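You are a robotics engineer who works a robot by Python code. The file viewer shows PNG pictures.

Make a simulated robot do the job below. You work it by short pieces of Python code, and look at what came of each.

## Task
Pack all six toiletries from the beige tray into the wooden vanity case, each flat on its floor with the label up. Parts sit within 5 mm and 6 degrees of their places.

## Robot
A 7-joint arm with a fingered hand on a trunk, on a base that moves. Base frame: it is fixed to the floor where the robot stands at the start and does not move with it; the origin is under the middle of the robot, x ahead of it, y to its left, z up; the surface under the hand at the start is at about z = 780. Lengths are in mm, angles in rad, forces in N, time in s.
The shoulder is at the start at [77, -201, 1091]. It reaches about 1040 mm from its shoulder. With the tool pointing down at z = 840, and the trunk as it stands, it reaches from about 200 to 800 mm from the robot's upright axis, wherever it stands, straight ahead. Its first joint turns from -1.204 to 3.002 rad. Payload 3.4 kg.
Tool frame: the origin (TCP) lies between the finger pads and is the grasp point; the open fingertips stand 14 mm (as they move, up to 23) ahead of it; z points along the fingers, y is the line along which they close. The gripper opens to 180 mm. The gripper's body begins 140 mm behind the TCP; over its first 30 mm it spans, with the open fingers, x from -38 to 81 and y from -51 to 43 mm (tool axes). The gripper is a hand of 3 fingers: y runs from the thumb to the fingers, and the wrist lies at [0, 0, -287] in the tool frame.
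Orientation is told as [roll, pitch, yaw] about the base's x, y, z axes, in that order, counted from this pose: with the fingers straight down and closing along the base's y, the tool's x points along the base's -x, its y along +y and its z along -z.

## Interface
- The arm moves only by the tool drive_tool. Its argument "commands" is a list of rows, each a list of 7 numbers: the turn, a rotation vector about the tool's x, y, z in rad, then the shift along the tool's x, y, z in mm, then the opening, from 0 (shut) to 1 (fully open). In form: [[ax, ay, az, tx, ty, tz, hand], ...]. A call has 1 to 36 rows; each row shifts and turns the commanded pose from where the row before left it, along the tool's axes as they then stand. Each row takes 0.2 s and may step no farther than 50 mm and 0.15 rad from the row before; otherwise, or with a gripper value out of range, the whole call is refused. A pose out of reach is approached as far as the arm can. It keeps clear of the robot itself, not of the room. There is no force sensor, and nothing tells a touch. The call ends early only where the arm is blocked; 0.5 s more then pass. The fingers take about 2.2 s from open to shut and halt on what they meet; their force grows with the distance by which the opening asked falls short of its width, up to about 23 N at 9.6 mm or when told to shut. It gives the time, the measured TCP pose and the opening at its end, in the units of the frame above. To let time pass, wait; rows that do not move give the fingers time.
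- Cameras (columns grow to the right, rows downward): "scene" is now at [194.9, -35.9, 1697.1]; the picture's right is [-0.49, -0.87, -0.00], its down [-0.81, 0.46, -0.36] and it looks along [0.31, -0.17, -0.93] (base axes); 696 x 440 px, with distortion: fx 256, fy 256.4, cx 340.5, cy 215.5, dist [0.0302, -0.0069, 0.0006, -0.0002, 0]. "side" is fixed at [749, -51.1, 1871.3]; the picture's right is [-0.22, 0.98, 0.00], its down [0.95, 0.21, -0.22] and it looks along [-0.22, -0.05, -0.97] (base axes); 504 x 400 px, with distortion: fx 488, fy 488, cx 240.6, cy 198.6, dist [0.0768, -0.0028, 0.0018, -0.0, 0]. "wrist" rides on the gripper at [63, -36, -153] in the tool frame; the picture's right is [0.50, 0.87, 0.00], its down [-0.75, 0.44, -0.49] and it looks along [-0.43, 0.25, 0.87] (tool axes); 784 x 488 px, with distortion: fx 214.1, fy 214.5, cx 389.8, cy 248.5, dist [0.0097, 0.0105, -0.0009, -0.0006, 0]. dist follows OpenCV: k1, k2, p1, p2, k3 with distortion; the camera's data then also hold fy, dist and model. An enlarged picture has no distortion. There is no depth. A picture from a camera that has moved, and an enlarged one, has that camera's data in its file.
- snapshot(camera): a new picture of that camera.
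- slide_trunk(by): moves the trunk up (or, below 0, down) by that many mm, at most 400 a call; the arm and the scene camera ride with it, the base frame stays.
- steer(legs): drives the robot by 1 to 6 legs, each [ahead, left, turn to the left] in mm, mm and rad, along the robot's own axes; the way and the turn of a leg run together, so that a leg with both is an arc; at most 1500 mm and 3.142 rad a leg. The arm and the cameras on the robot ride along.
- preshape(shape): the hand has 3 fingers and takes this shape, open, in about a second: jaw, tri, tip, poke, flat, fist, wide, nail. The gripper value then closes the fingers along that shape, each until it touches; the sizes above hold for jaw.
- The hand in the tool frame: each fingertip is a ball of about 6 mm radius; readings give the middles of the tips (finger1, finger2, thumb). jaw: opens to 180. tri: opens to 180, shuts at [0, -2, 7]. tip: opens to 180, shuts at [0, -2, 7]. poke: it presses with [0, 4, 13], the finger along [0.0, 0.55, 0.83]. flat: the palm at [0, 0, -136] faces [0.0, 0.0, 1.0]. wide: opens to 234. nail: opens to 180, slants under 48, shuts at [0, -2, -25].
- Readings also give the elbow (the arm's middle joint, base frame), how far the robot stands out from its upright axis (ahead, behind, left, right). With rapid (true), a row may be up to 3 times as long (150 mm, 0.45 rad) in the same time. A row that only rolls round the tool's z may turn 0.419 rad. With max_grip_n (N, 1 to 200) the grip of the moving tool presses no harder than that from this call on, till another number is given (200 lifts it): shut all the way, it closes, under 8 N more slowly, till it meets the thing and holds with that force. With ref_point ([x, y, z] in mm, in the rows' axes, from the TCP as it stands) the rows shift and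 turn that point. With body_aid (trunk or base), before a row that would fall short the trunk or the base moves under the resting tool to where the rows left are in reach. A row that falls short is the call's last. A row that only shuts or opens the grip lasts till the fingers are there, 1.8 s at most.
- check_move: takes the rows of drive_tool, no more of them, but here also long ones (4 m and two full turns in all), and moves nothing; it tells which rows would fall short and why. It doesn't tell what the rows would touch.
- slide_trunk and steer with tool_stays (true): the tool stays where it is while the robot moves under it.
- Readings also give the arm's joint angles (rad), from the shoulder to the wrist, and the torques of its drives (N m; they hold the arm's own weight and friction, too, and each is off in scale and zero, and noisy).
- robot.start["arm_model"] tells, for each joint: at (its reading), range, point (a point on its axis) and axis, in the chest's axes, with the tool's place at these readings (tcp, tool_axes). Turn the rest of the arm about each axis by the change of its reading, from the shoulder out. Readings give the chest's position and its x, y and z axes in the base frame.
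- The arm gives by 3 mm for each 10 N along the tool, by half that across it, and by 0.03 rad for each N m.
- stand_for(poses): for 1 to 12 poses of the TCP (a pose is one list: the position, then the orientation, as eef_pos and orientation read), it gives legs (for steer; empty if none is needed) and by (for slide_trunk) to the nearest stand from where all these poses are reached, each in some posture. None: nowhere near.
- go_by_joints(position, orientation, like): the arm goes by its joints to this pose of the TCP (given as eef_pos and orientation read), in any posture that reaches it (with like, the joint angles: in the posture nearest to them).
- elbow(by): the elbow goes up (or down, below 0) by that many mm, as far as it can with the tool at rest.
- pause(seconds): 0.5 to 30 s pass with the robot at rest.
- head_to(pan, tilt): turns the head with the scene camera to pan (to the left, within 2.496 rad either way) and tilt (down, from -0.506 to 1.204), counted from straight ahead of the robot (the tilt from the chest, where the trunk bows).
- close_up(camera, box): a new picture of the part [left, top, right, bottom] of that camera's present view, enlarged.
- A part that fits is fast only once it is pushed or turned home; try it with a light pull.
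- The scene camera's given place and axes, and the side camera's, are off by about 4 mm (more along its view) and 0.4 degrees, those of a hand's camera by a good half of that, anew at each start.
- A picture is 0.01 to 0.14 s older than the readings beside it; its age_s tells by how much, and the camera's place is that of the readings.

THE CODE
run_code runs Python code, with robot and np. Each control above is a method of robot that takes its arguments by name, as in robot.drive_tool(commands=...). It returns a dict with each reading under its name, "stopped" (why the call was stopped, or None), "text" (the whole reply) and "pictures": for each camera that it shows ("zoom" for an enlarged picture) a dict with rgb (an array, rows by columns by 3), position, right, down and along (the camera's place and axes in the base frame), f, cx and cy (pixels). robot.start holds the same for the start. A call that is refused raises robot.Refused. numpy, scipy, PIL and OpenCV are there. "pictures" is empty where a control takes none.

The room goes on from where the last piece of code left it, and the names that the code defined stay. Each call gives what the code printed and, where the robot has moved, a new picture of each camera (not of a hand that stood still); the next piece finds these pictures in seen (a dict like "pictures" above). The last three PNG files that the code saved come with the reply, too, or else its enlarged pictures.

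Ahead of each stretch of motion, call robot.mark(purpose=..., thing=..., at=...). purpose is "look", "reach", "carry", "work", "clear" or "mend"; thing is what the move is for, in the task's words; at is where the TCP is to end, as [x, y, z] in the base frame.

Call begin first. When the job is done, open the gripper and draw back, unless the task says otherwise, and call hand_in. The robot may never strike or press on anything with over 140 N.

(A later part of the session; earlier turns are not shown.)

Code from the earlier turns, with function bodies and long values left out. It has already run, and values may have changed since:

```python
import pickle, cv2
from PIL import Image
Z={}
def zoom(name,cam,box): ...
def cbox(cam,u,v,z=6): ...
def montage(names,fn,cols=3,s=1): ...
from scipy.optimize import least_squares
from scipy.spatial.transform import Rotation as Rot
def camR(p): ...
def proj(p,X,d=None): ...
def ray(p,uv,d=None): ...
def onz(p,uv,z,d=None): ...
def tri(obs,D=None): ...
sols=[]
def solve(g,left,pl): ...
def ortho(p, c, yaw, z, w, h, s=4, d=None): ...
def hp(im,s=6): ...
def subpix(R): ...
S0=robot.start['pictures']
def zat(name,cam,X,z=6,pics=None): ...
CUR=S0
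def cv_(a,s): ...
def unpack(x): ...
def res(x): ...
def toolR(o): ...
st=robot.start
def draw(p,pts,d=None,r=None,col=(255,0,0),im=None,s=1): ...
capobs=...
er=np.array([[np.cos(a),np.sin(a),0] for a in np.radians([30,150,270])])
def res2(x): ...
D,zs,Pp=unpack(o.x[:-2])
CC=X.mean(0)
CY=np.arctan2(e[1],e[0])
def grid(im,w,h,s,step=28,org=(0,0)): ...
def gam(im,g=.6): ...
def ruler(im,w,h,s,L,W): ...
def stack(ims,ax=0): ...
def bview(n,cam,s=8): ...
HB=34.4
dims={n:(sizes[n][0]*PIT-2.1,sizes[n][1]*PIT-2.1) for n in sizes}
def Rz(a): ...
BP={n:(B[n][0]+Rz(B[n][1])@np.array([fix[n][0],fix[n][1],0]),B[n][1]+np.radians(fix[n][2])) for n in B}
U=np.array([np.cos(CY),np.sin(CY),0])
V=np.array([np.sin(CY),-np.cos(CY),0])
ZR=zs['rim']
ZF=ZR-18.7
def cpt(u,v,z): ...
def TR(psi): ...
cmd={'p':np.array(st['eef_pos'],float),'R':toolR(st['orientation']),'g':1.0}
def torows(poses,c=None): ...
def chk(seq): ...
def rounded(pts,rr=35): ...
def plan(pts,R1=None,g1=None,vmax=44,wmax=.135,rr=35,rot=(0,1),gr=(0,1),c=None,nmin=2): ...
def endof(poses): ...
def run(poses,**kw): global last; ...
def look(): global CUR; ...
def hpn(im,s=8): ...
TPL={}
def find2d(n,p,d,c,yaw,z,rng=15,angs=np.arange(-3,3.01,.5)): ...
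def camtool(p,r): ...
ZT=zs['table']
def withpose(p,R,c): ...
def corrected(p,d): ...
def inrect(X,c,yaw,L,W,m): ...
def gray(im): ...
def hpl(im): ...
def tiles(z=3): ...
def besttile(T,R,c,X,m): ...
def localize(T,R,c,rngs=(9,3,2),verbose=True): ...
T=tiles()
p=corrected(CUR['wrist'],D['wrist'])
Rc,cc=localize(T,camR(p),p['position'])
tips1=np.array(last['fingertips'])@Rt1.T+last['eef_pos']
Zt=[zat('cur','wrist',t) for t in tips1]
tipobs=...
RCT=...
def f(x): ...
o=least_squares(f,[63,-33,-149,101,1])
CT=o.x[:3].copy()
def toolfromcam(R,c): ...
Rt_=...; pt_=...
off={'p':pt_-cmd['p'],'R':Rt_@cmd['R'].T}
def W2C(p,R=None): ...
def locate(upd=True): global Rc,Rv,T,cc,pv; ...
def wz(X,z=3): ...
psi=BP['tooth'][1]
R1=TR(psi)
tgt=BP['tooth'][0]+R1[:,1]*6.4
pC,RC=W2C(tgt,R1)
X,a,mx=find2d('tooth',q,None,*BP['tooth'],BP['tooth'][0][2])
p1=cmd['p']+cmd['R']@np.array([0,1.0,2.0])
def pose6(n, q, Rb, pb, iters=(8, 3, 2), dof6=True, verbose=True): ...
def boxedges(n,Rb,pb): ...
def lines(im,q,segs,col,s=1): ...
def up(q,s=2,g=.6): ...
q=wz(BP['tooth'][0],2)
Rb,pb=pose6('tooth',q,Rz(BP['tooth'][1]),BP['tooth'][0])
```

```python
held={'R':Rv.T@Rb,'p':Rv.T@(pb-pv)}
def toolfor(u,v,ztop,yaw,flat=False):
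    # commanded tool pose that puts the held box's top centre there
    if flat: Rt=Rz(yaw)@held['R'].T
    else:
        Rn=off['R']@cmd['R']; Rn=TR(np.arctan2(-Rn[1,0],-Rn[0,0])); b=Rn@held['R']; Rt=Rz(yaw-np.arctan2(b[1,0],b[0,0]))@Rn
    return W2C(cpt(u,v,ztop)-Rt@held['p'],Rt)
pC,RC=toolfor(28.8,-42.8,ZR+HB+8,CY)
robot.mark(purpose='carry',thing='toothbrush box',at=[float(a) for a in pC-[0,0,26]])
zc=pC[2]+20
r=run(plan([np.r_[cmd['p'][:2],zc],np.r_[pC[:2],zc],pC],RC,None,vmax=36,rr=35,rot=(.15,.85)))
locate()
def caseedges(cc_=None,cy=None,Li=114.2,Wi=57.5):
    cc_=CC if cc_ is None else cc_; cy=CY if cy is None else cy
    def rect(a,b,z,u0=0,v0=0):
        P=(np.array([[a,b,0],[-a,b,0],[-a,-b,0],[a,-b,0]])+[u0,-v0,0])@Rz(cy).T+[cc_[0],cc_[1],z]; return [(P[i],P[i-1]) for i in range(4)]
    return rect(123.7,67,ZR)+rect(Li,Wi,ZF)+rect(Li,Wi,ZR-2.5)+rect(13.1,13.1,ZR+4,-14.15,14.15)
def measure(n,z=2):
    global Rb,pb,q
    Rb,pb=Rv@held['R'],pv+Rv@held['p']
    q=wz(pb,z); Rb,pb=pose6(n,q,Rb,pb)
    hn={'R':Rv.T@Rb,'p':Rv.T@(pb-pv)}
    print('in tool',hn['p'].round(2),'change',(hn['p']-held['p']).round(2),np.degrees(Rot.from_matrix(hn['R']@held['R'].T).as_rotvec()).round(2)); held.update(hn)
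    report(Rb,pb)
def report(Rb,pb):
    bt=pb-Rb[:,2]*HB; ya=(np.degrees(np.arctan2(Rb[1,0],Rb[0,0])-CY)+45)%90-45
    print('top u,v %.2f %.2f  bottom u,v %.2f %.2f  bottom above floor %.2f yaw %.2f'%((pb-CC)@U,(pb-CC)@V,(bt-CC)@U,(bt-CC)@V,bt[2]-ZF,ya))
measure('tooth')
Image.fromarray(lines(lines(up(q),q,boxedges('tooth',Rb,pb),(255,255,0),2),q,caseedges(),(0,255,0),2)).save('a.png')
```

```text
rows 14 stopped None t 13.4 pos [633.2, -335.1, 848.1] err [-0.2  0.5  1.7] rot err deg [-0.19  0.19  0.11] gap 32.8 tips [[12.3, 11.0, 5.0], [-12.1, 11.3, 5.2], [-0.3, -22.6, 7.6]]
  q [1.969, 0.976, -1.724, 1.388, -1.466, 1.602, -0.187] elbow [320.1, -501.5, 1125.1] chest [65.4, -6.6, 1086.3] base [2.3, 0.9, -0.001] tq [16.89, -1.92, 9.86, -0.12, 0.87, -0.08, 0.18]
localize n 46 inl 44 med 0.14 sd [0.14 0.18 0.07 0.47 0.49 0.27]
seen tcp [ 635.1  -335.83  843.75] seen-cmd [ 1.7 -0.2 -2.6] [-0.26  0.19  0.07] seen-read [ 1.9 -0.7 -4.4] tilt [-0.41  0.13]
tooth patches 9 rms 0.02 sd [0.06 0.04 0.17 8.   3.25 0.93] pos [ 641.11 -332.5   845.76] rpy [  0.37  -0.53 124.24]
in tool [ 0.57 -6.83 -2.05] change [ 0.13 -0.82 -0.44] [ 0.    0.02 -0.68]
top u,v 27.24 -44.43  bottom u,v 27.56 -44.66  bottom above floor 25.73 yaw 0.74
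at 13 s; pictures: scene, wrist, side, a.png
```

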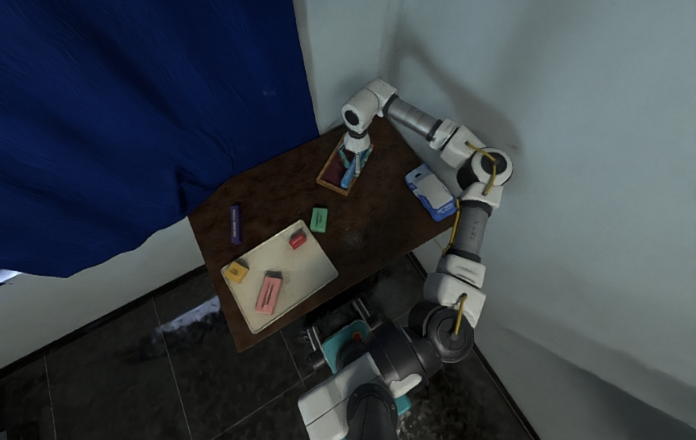

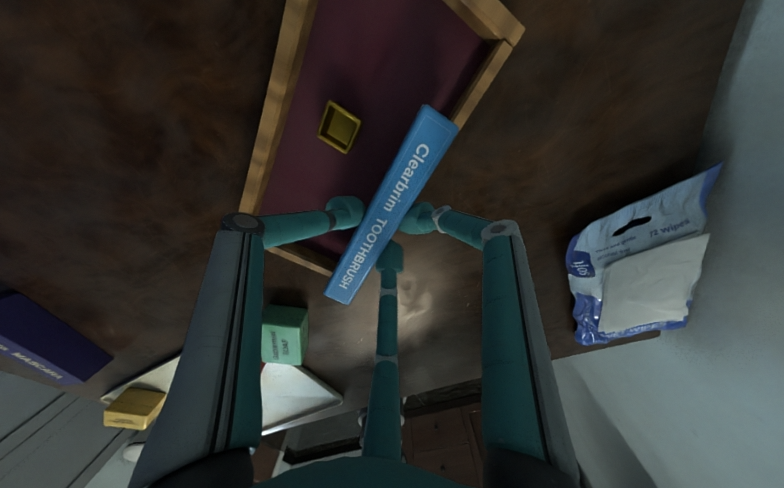

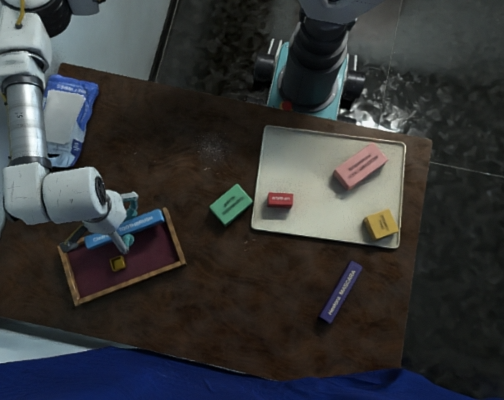

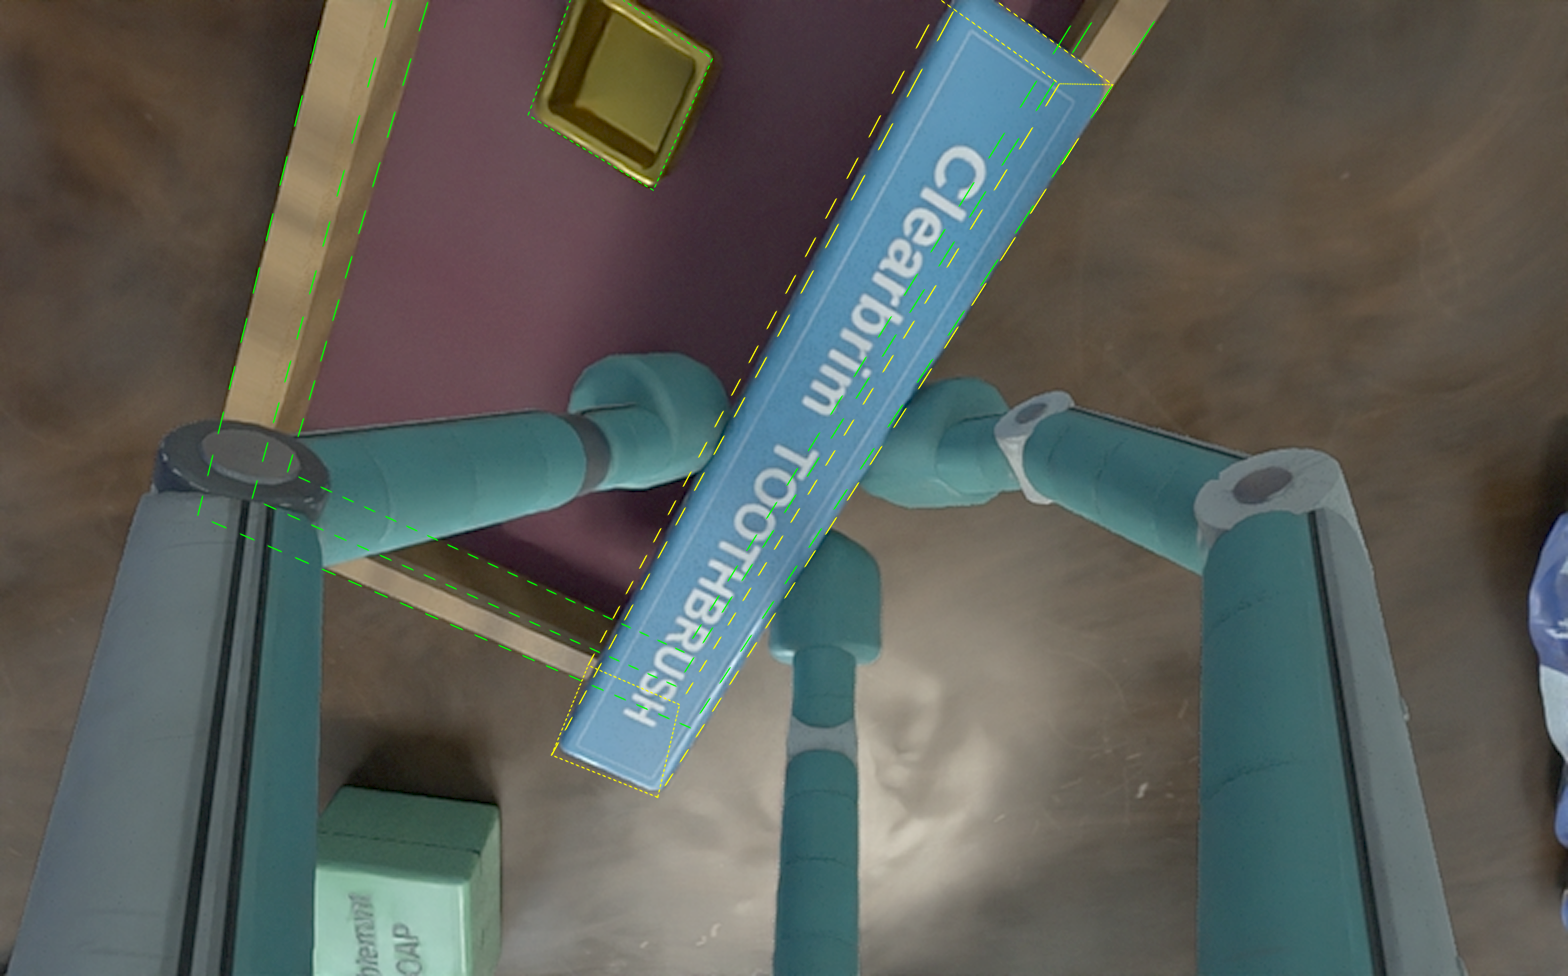

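```python
def sz(X,z=6):
    return corrected(zat('cur','side',X,z),D['side'])
def scene_loc():
    global Rs,cs_
    p=corrected(CUR['scene'],D['scene']); TS=[]
    for x in (400,560,720):
        for y in (-480,-300,-120,60):
            if x<580 and y>0: continue
            TS.append(zat('cur','scene',(x,y,ZT),5))
    Rs,cs_=localize(TS,camR(p),p['position'],rngs=(8,2.4))
def cz(X,z=6):
    return withpose(zat('cur','scene',X,z),Rs,cs_)
scene_loc()
def over(q,n,s=2,case=True,g=.6):
    im=lines(up(q,s,g),q,boxedges(n,Rb,pb),(255,255,0),s)
    return lines(im,q,caseedges(),(0,255,0),s) if case else im
qs=sz(pb); qc=cz(pb)
Image.fromarray(over(qs,'tooth',3,False)).save('a.png'); Image.fromarray(over(qc,'tooth',3,False)[200:1100,500:1600]).save('b.png')
q1=wz(pb-U*65,5); q2=wz(pb+U*60,6)
Image.fromarray(np.hstack([over(q1,'tooth',2,False,.5)[:,400:1200],over(q2,'tooth',2,False,.5)[:,400:1200]])).save('c.png')
```

```text
localize n 252 inl 244 med 0.18 sd [0.32 0.27 0.21 0.32 0.3  0.07]
at 13 s; pictures: a.png, b.png, c.png
```

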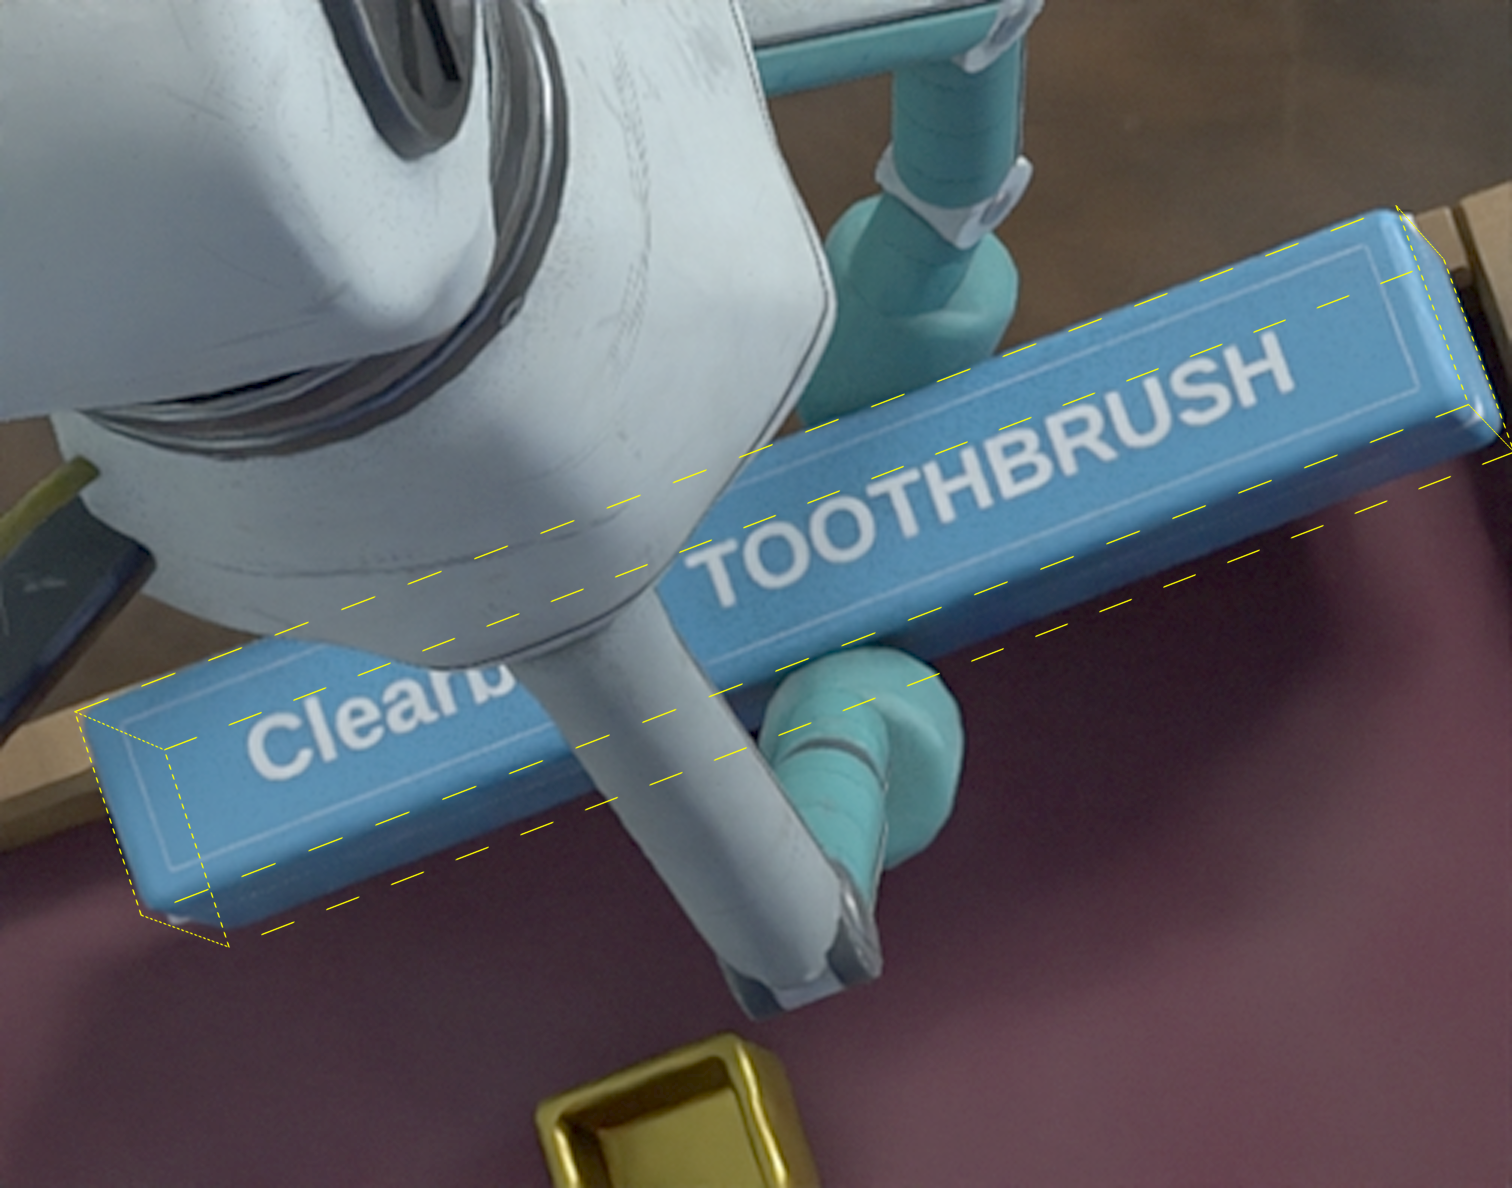

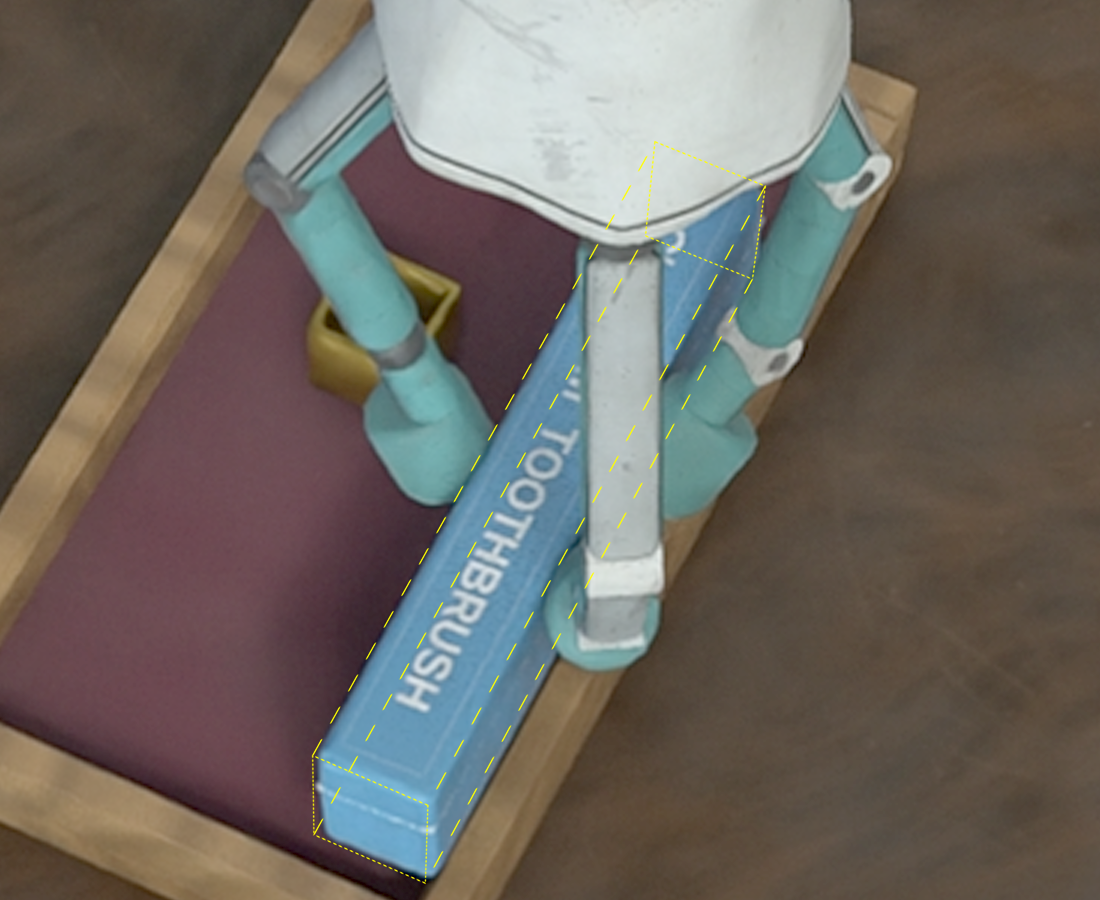

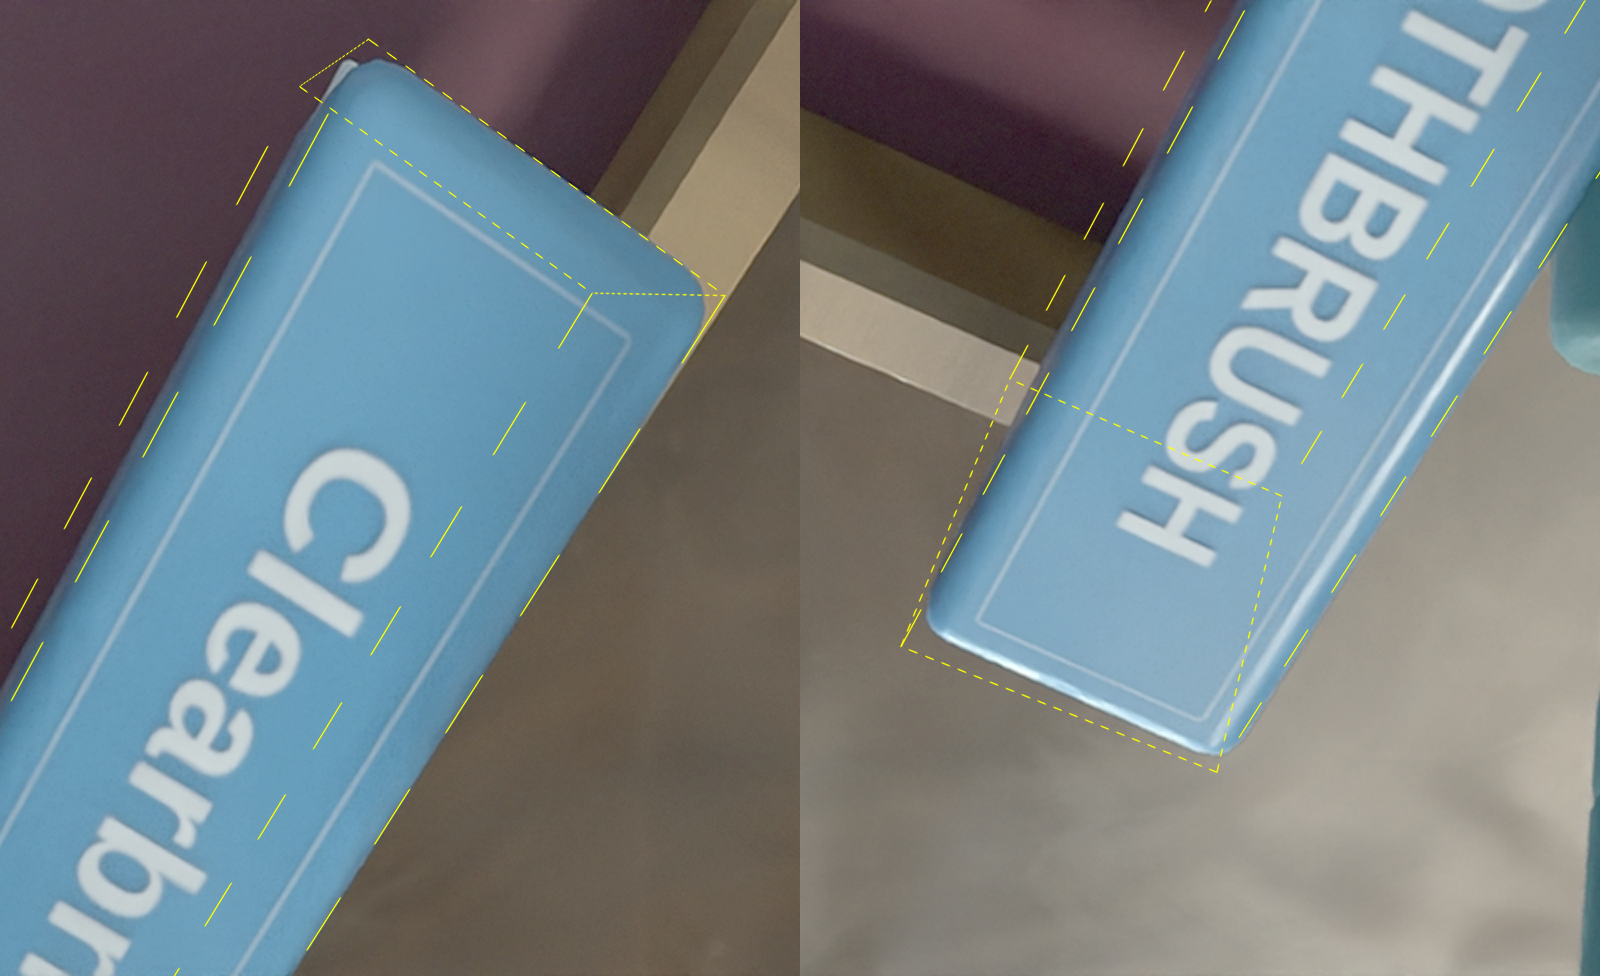

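```python
from scipy.ndimage import map_coordinates, gaussian_filter1d
def flooredges(views,par):
    obs=[]
    for q in views:
        img=q['rgb'].astype(np.float32); H,W=img.shape[:2]
        cu,cv=(q['position']-CC)@U,(q['position']-CC)@V
        for k,(ax,sg) in enumerate([(0,-1),(0,1),(1,-1),(1,1)]):
            lim=[114.2,57.5][ax]
            if sg*[cu,cv][ax]>lim-10: continue
            for t in np.arange(-[52,108][ax],[52,108][ax]+1,4.):
                s_=np.arange(-3,3.01,.1)
                P=np.array([cpt(*((sg*(lim+a),t) if ax==0 else (t,sg*(lim+a))),ZF) for a in s_])
                if ((P-q['position'])@q['along']).min()<30: continue
                uv=proj(q,P)
                if uv.min()<2 or uv[:,0].max()>W-3 or uv[:,1].max()>H-3: continue
                c=np.stack([map_coordinates(img[...,j],uv[:,::-1].T,order=1) for j in range(3)],1)
                a,b=c[:12].mean(0),c[-12:].mean(0)
                if not(a[2]>a[1] and a[0]>a[1]*1.2 and b[1]>b[2]*1.12 and b[0]>b[1]): continue
                f=gaussian_filter1d(c[:,1]-.5*c[:,2]-.25*c[:,0],1.5,order=1); i=int(np.argmax(f[8:-8]))+8
                obs.append((ax,sg,*ray(q,uv[i])))
    return obs
EOBS=flooredges([corrected(Z[k],D[k.split('_')[-1]]) for k in ['case_side','caseL_side','caseR_side','case_wrist','case_scene']]+[withpose(t,Rc,cc) for t in T],None)
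def fitcase(obs):
    def f(x):
        r=[]
        for ax,sg,c,v in obs:
            X=c+v*(x[5]-c[2])/v[2]; d=Rz(x[2]*1e-3).T@np.array([(X-CC)@U-x[0],(X-CC)@V-x[1],0]); r.append((sg*d[ax]-x[3+ax])/.15)
        return np.array(r)
    o=least_squares(f,[0,0,0,114.2,57.5,ZF],loss='cauchy')
    print(len(obs),{(a,s):sum(1 for e in obs if e[0]==a and e[1]==s) for a in(0,1) for s in(-1,1)},o.x.round(2),np.median(np.abs(o.fun))*.15); return o.x
xf=fitcase(EOBS)
qq=wz(cpt(-60,10,ZR),2.5)
Image.fromarray(lines(up(qq),qq,caseedges(),(0,255,0),2)).save('a.png')
```

```text
539 {(0, -1): 103, (0, 1): 51, (1, -1): 138, (1, 1): 247} [-4.7000e-01 -2.9000e-01  2.0000e-01  1.1345e+02  5.7170e+01  7.8622e+02] 0.09038375011374455
at 13 s; pictures: a.png
```

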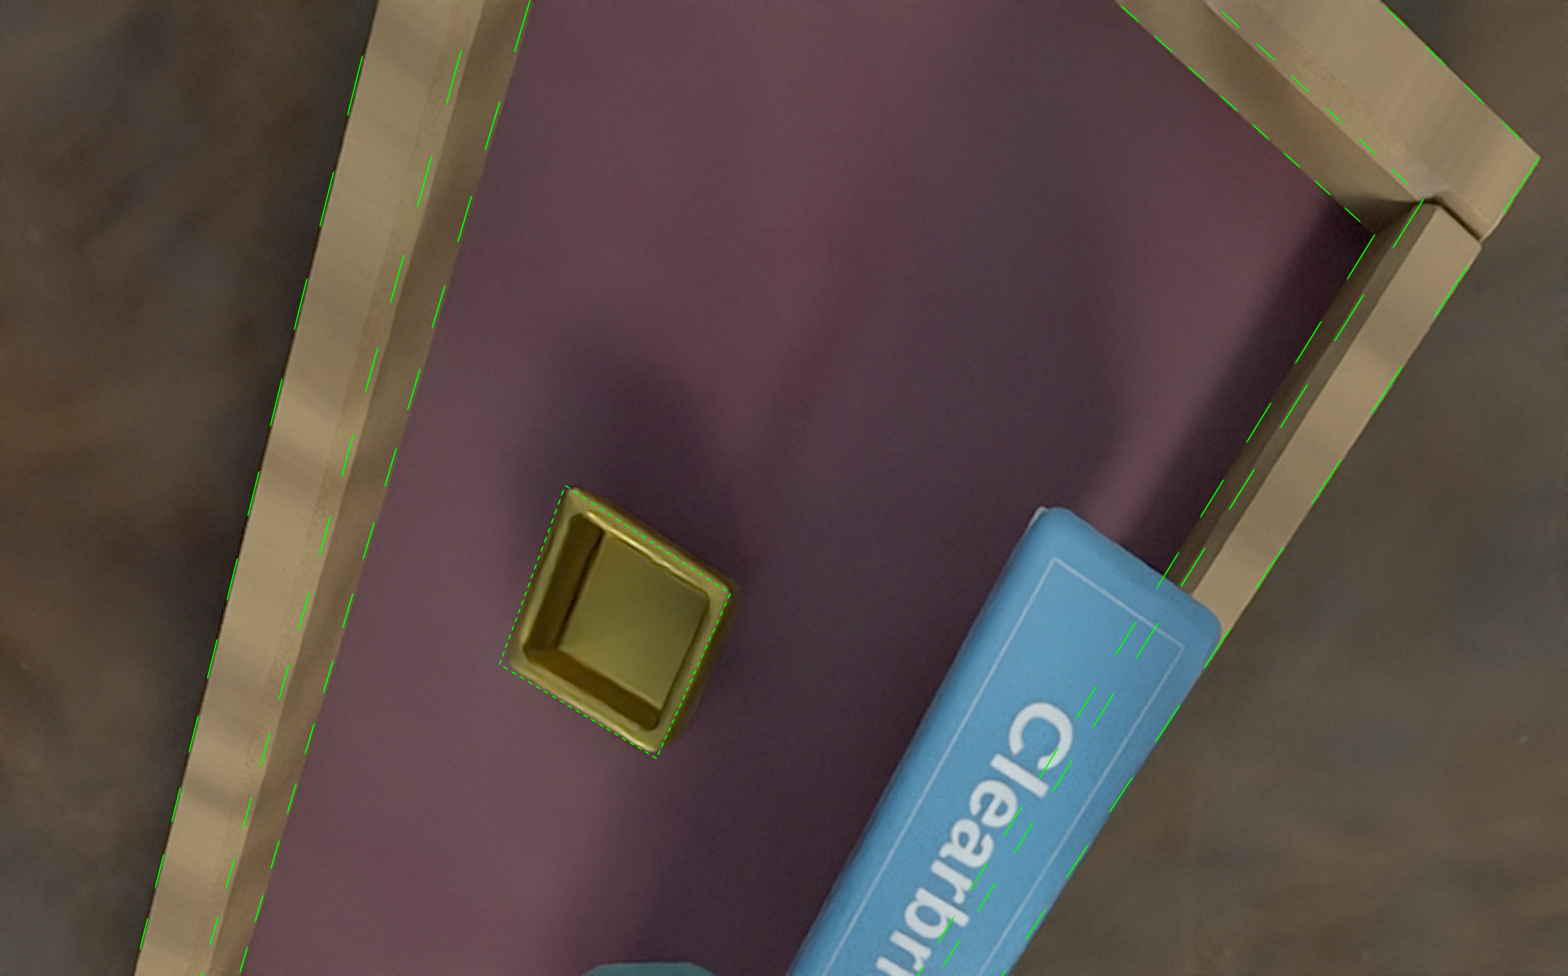

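```python
CC=CC+U*xf[0]+V*xf[1]; ZF=786.2; LI,WI=113.45,57.15; PIT=28.15
_ce=caseedges
def caseedges(): return _ce(Li=LI,Wi=WI)
slot={n:((c+w/2-4)*PIT,(r+h/2-2)*PIT) for n,(c,r,w,h) in sols[0][1].items()}
def addroll(dv,du=0):
    # the foot lies dv (du) mm further along V (U) than the model
    global Rb
    d=V*dv+U*du; ax=np.cross([0,0,-1.],d)/HB
    Rb=Rot.from_rotvec(ax).as_matrix()@Rb; held['R']=Rv.T@Rb; report(Rb,pb)
addroll(-2.0)
p1,R1=toolfor(27.6,-41.6,ZR+HB+3,CY,flat=True); p2,_=toolfor(27.6,-41.6,ZF+HB+5,CY,flat=True)
robot.mark(purpose='carry',thing='toothbrush box',at=[float(a) for a in p2-[0,0,5]])
a=plan([p1],R1,None,vmax=6,wmax=.04); b=plan([p2],R1,None,vmax=7,c=endof(a))
r=run(a+b)
locate(); measure('tooth'); scene_loc()
qs=sz(pb); qc=cz(pb)
Image.fromarray(over(qs,'tooth',3,False)).save('a.png'); Image.fromarray(over(qc,'tooth',3,False)[200:1100,500:1600]).save('b.png')
q1=wz(pb-U*65,5); q2=wz(pb+U*60,6)
Image.fromarray(np.hstack([over(q1,'tooth',2,False,.5)[:,400:1200],over(q2,'tooth',2,False,.5)[:,400:1200]])).save('c.png')
```

```text
top u,v 27.71 -44.15  bottom u,v 28.03 -46.37  bottom above floor 25.23 yaw 0.71
rows 6 stopped None t 14.9 pos [637.1, -334.1, 828.1] err [1.4 0.  2.3] rot err deg [0.04 0.11 0.09] gap 32.2 tips [[12.3, 11.0, 5.0], [-12.1, 11.3, 5.2], [-0.3, -22.6, 7.6]]
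  q [1.93, 1.025, -1.712, 1.447, -1.485, 1.51, -0.161] elbow [302.7, -514.0, 1114.9] chest [65.3, -6.7, 1086.3] base [2.3, 0.9, -0.001] tq [16.32, -1.61, 10.21, 0.35, 0.83, -0.17, 0.16]
localize n 48 inl 44 med 0.14 sd [0.13 0.19 0.06 0.52 0.48 0.27]
seen tcp [ 637.32 -334.84  823.96] seen-cmd [ 1.6 -0.7 -1.8] [-0.06  0.04  0.01] seen-read [ 0.2 -0.7 -4.1] tilt [3.14 1.9 ]
tooth patches 9 rms 0.01 sd [0.05 0.04 0.18 8.   3.44 0.85] pos [ 643.28 -331.48  826.17] rpy [ -0.24   0.3  123.13]
in tool [ 0.44 -6.96 -1.77] change [-0.13 -0.12  0.28] [0.   0.4  0.28]
top u,v 27.37 -41.77  bottom u,v 27.19 -41.63  bottom above floor 5.57 yaw -0.37
localize n 251 inl 241 med 0.16 sd [0.33 0.26 0.21 0.33 0.28 0.07]
at 15 s; pictures: scene, wrist, side, a.png, b.png, c.png
```

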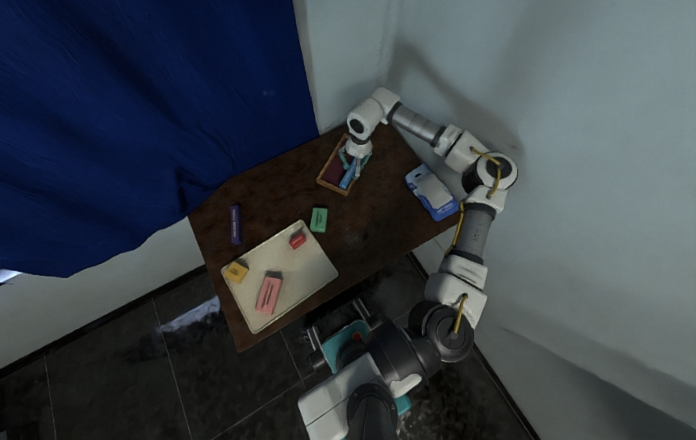

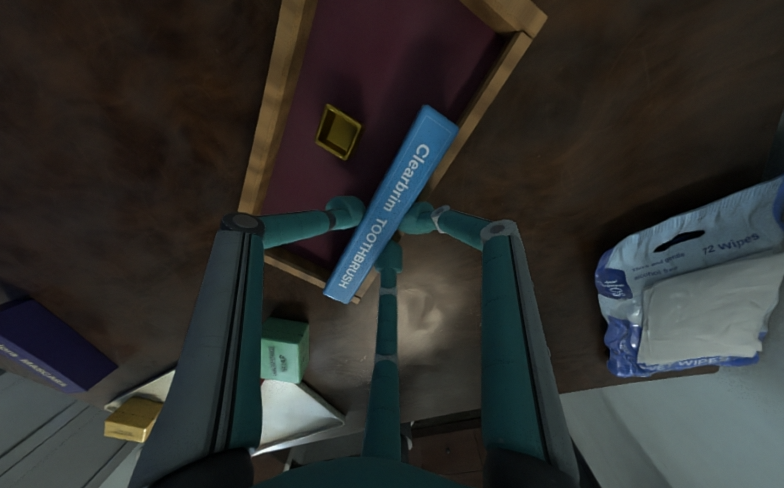

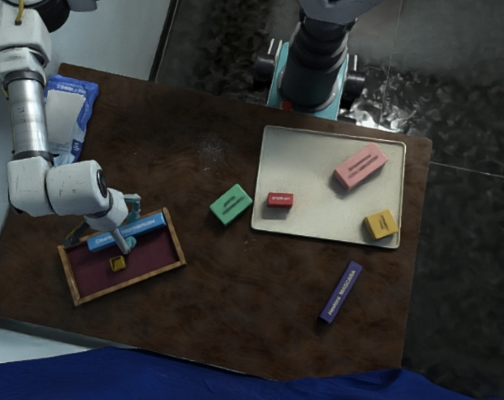

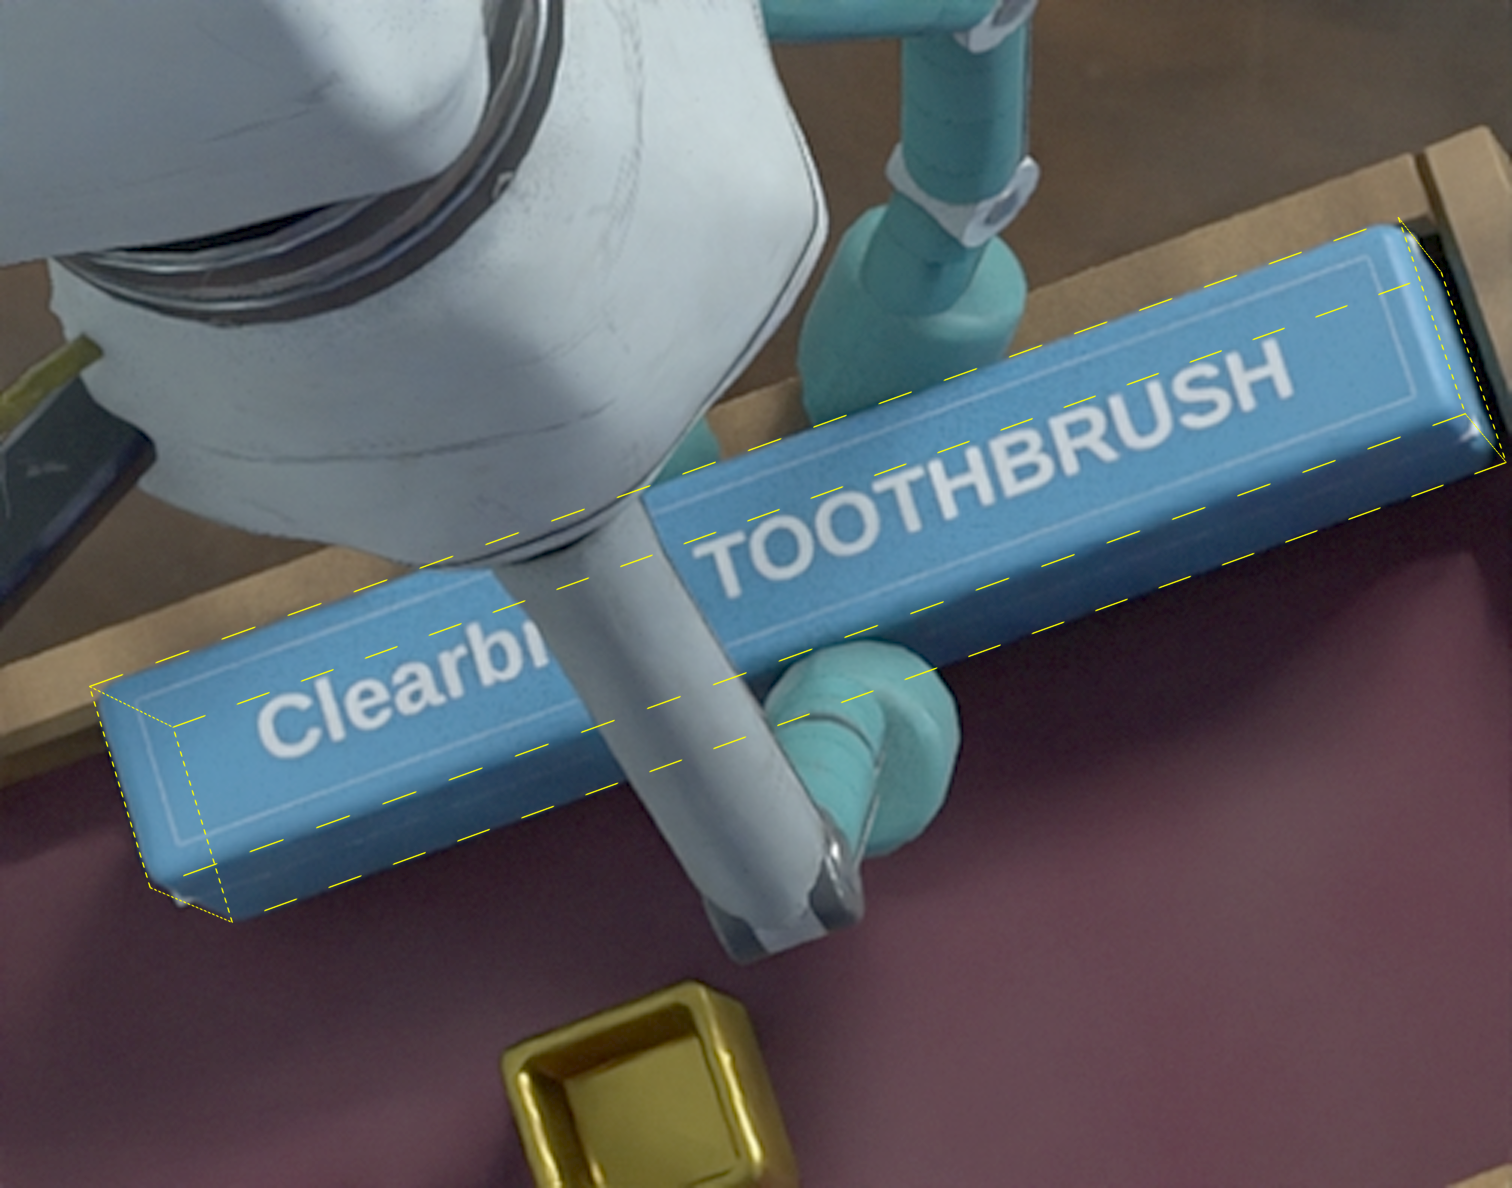

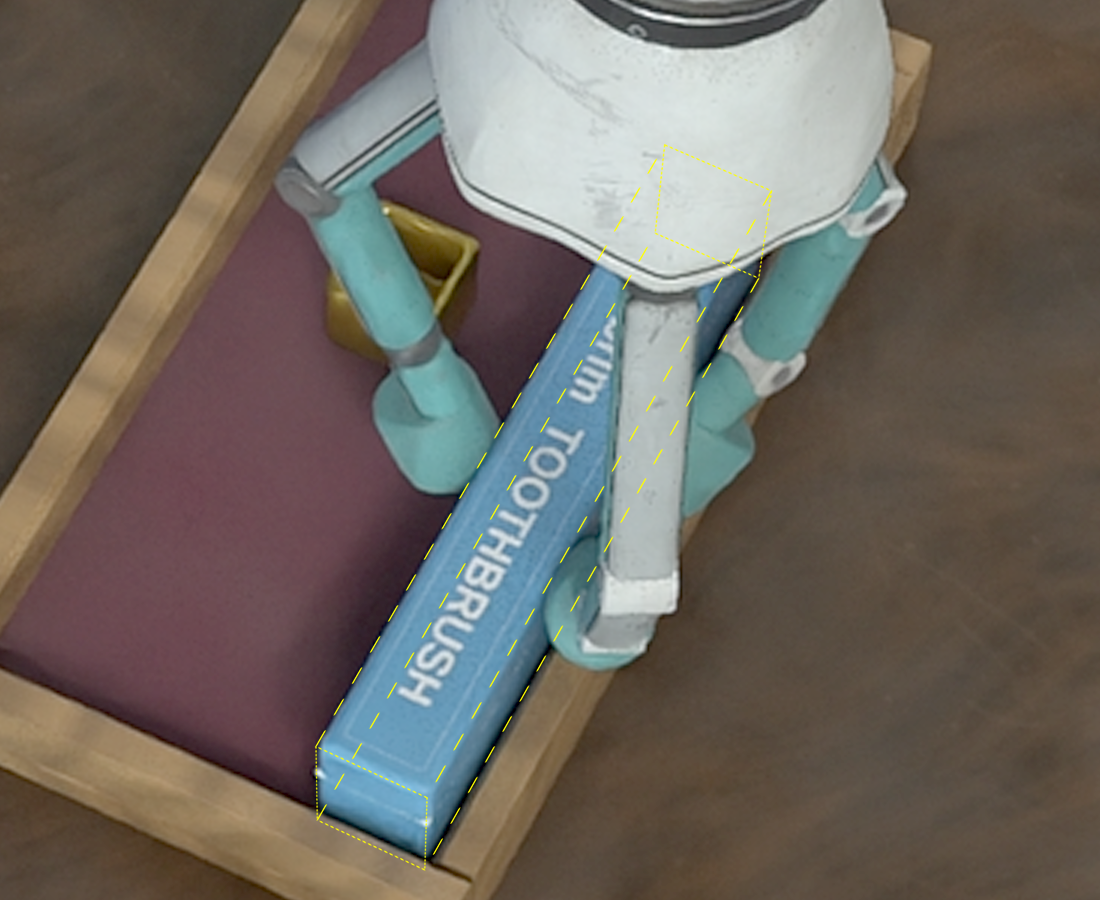

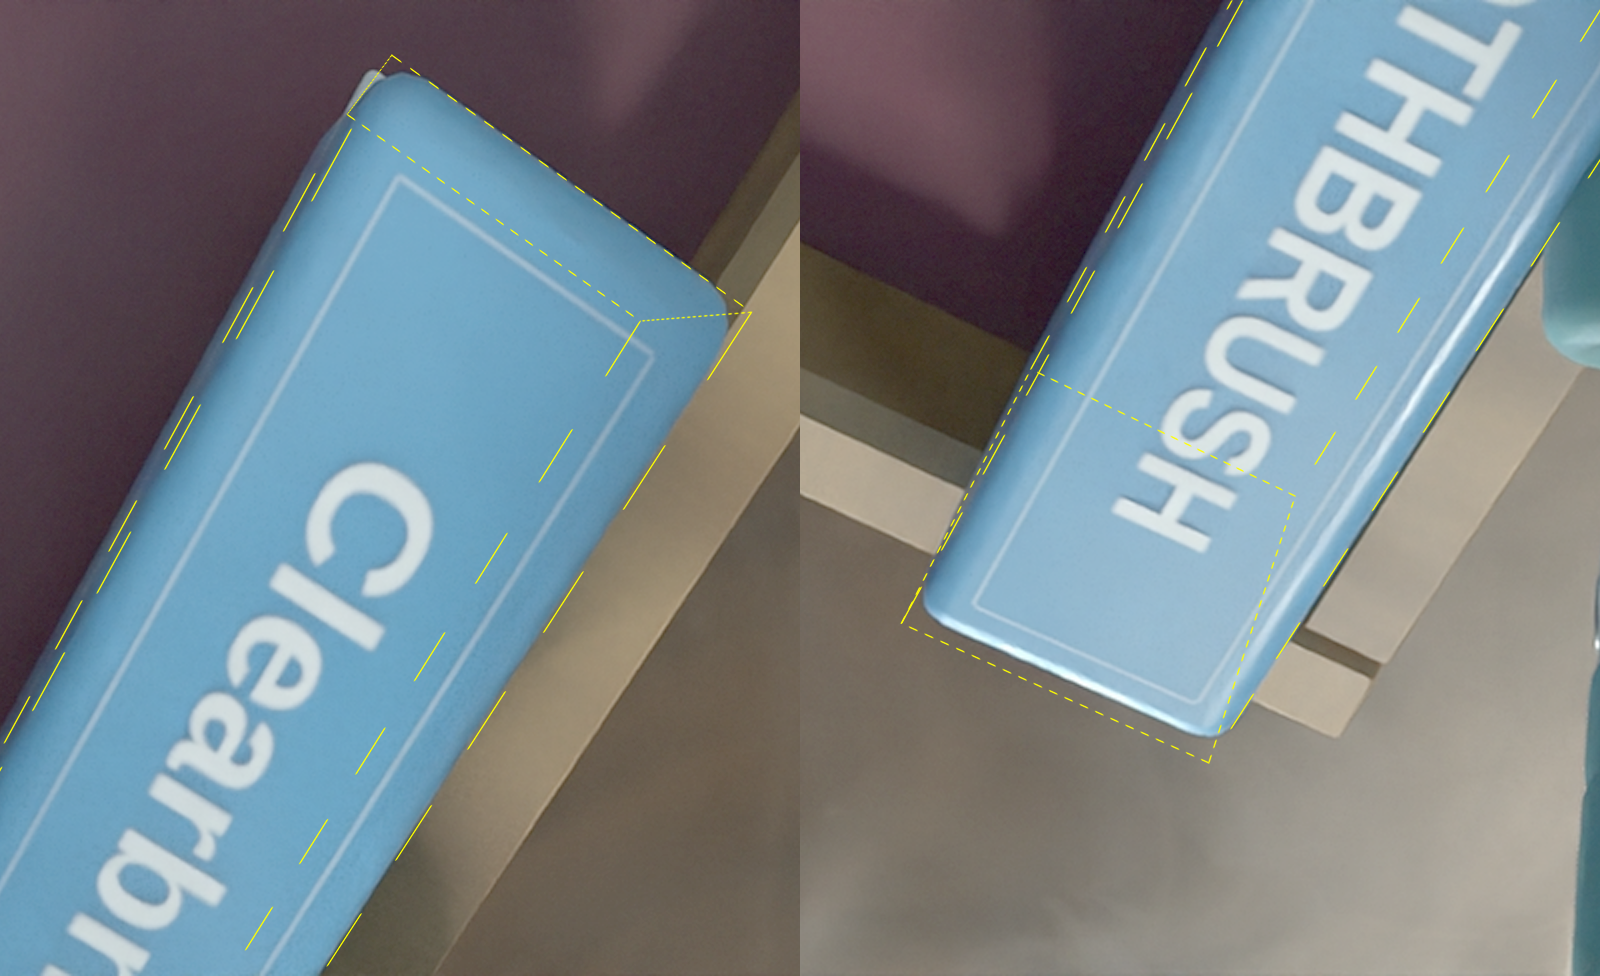

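```python
p2,R2=toolfor(28.9,-43.3,ZF+HB-0.2,CY,flat=True)
mid=p2+[0,0,3]
r=run([(mid,R2,0),(p2,R2,0),(p2,R2,0)])
locate(); measure('tooth')
```

```text
rows 3 stopped None t 15.6 pos [633.6, -335.5, 822.3] err [-0.  -1.8  2.3] rot err deg [-0.18 -0.31 -0.28] gap 32.1 tips [[12.3, 11.0, 5.0], [-10.8, 11.1, 5.5], [-0.3, -22.6, 7.6]]
  q [1.923, 1.031, -1.712, 1.459, -1.491, 1.501, -0.155] elbow [303.6, -512.6, 1114.4] chest [65.2, -6.6, 1086.4] base [2.3, 0.9, -0.001] tq [14.94, -1.35, 10.23, 0.21, 0.89, -0.24, 0.24]
localize n 44 inl 40 med 0.16 sd [0.14 0.2  0.06 0.54 0.52 0.28]
seen tcp [ 634.65 -334.58  819.28] seen-cmd [ 1.  -0.8 -0.7] [-0.18 -0.38 -0.37] seen-read [ 1.1  0.9 -3. ] tilt [3.2 1.9]
tooth patches 9 rms 0.01 sd [0.05 0.04 0.17 8.   3.29 0.84] pos [ 640.76 -331.31  821.56] rpy [ -0.28   0.21 123.39]
in tool [ 0.6  -7.04 -1.83] change [ 0.16 -0.08 -0.05] [-0.   -0.14 -0.26]
top u,v 28.90 -43.78  bottom u,v 28.77 -43.61  bottom above floor 0.96 yaw -0.11
at 16 s; pictures: scene, wrist, side, 310_zoom.png, 311_zoom.png, 312_zoom.png
```

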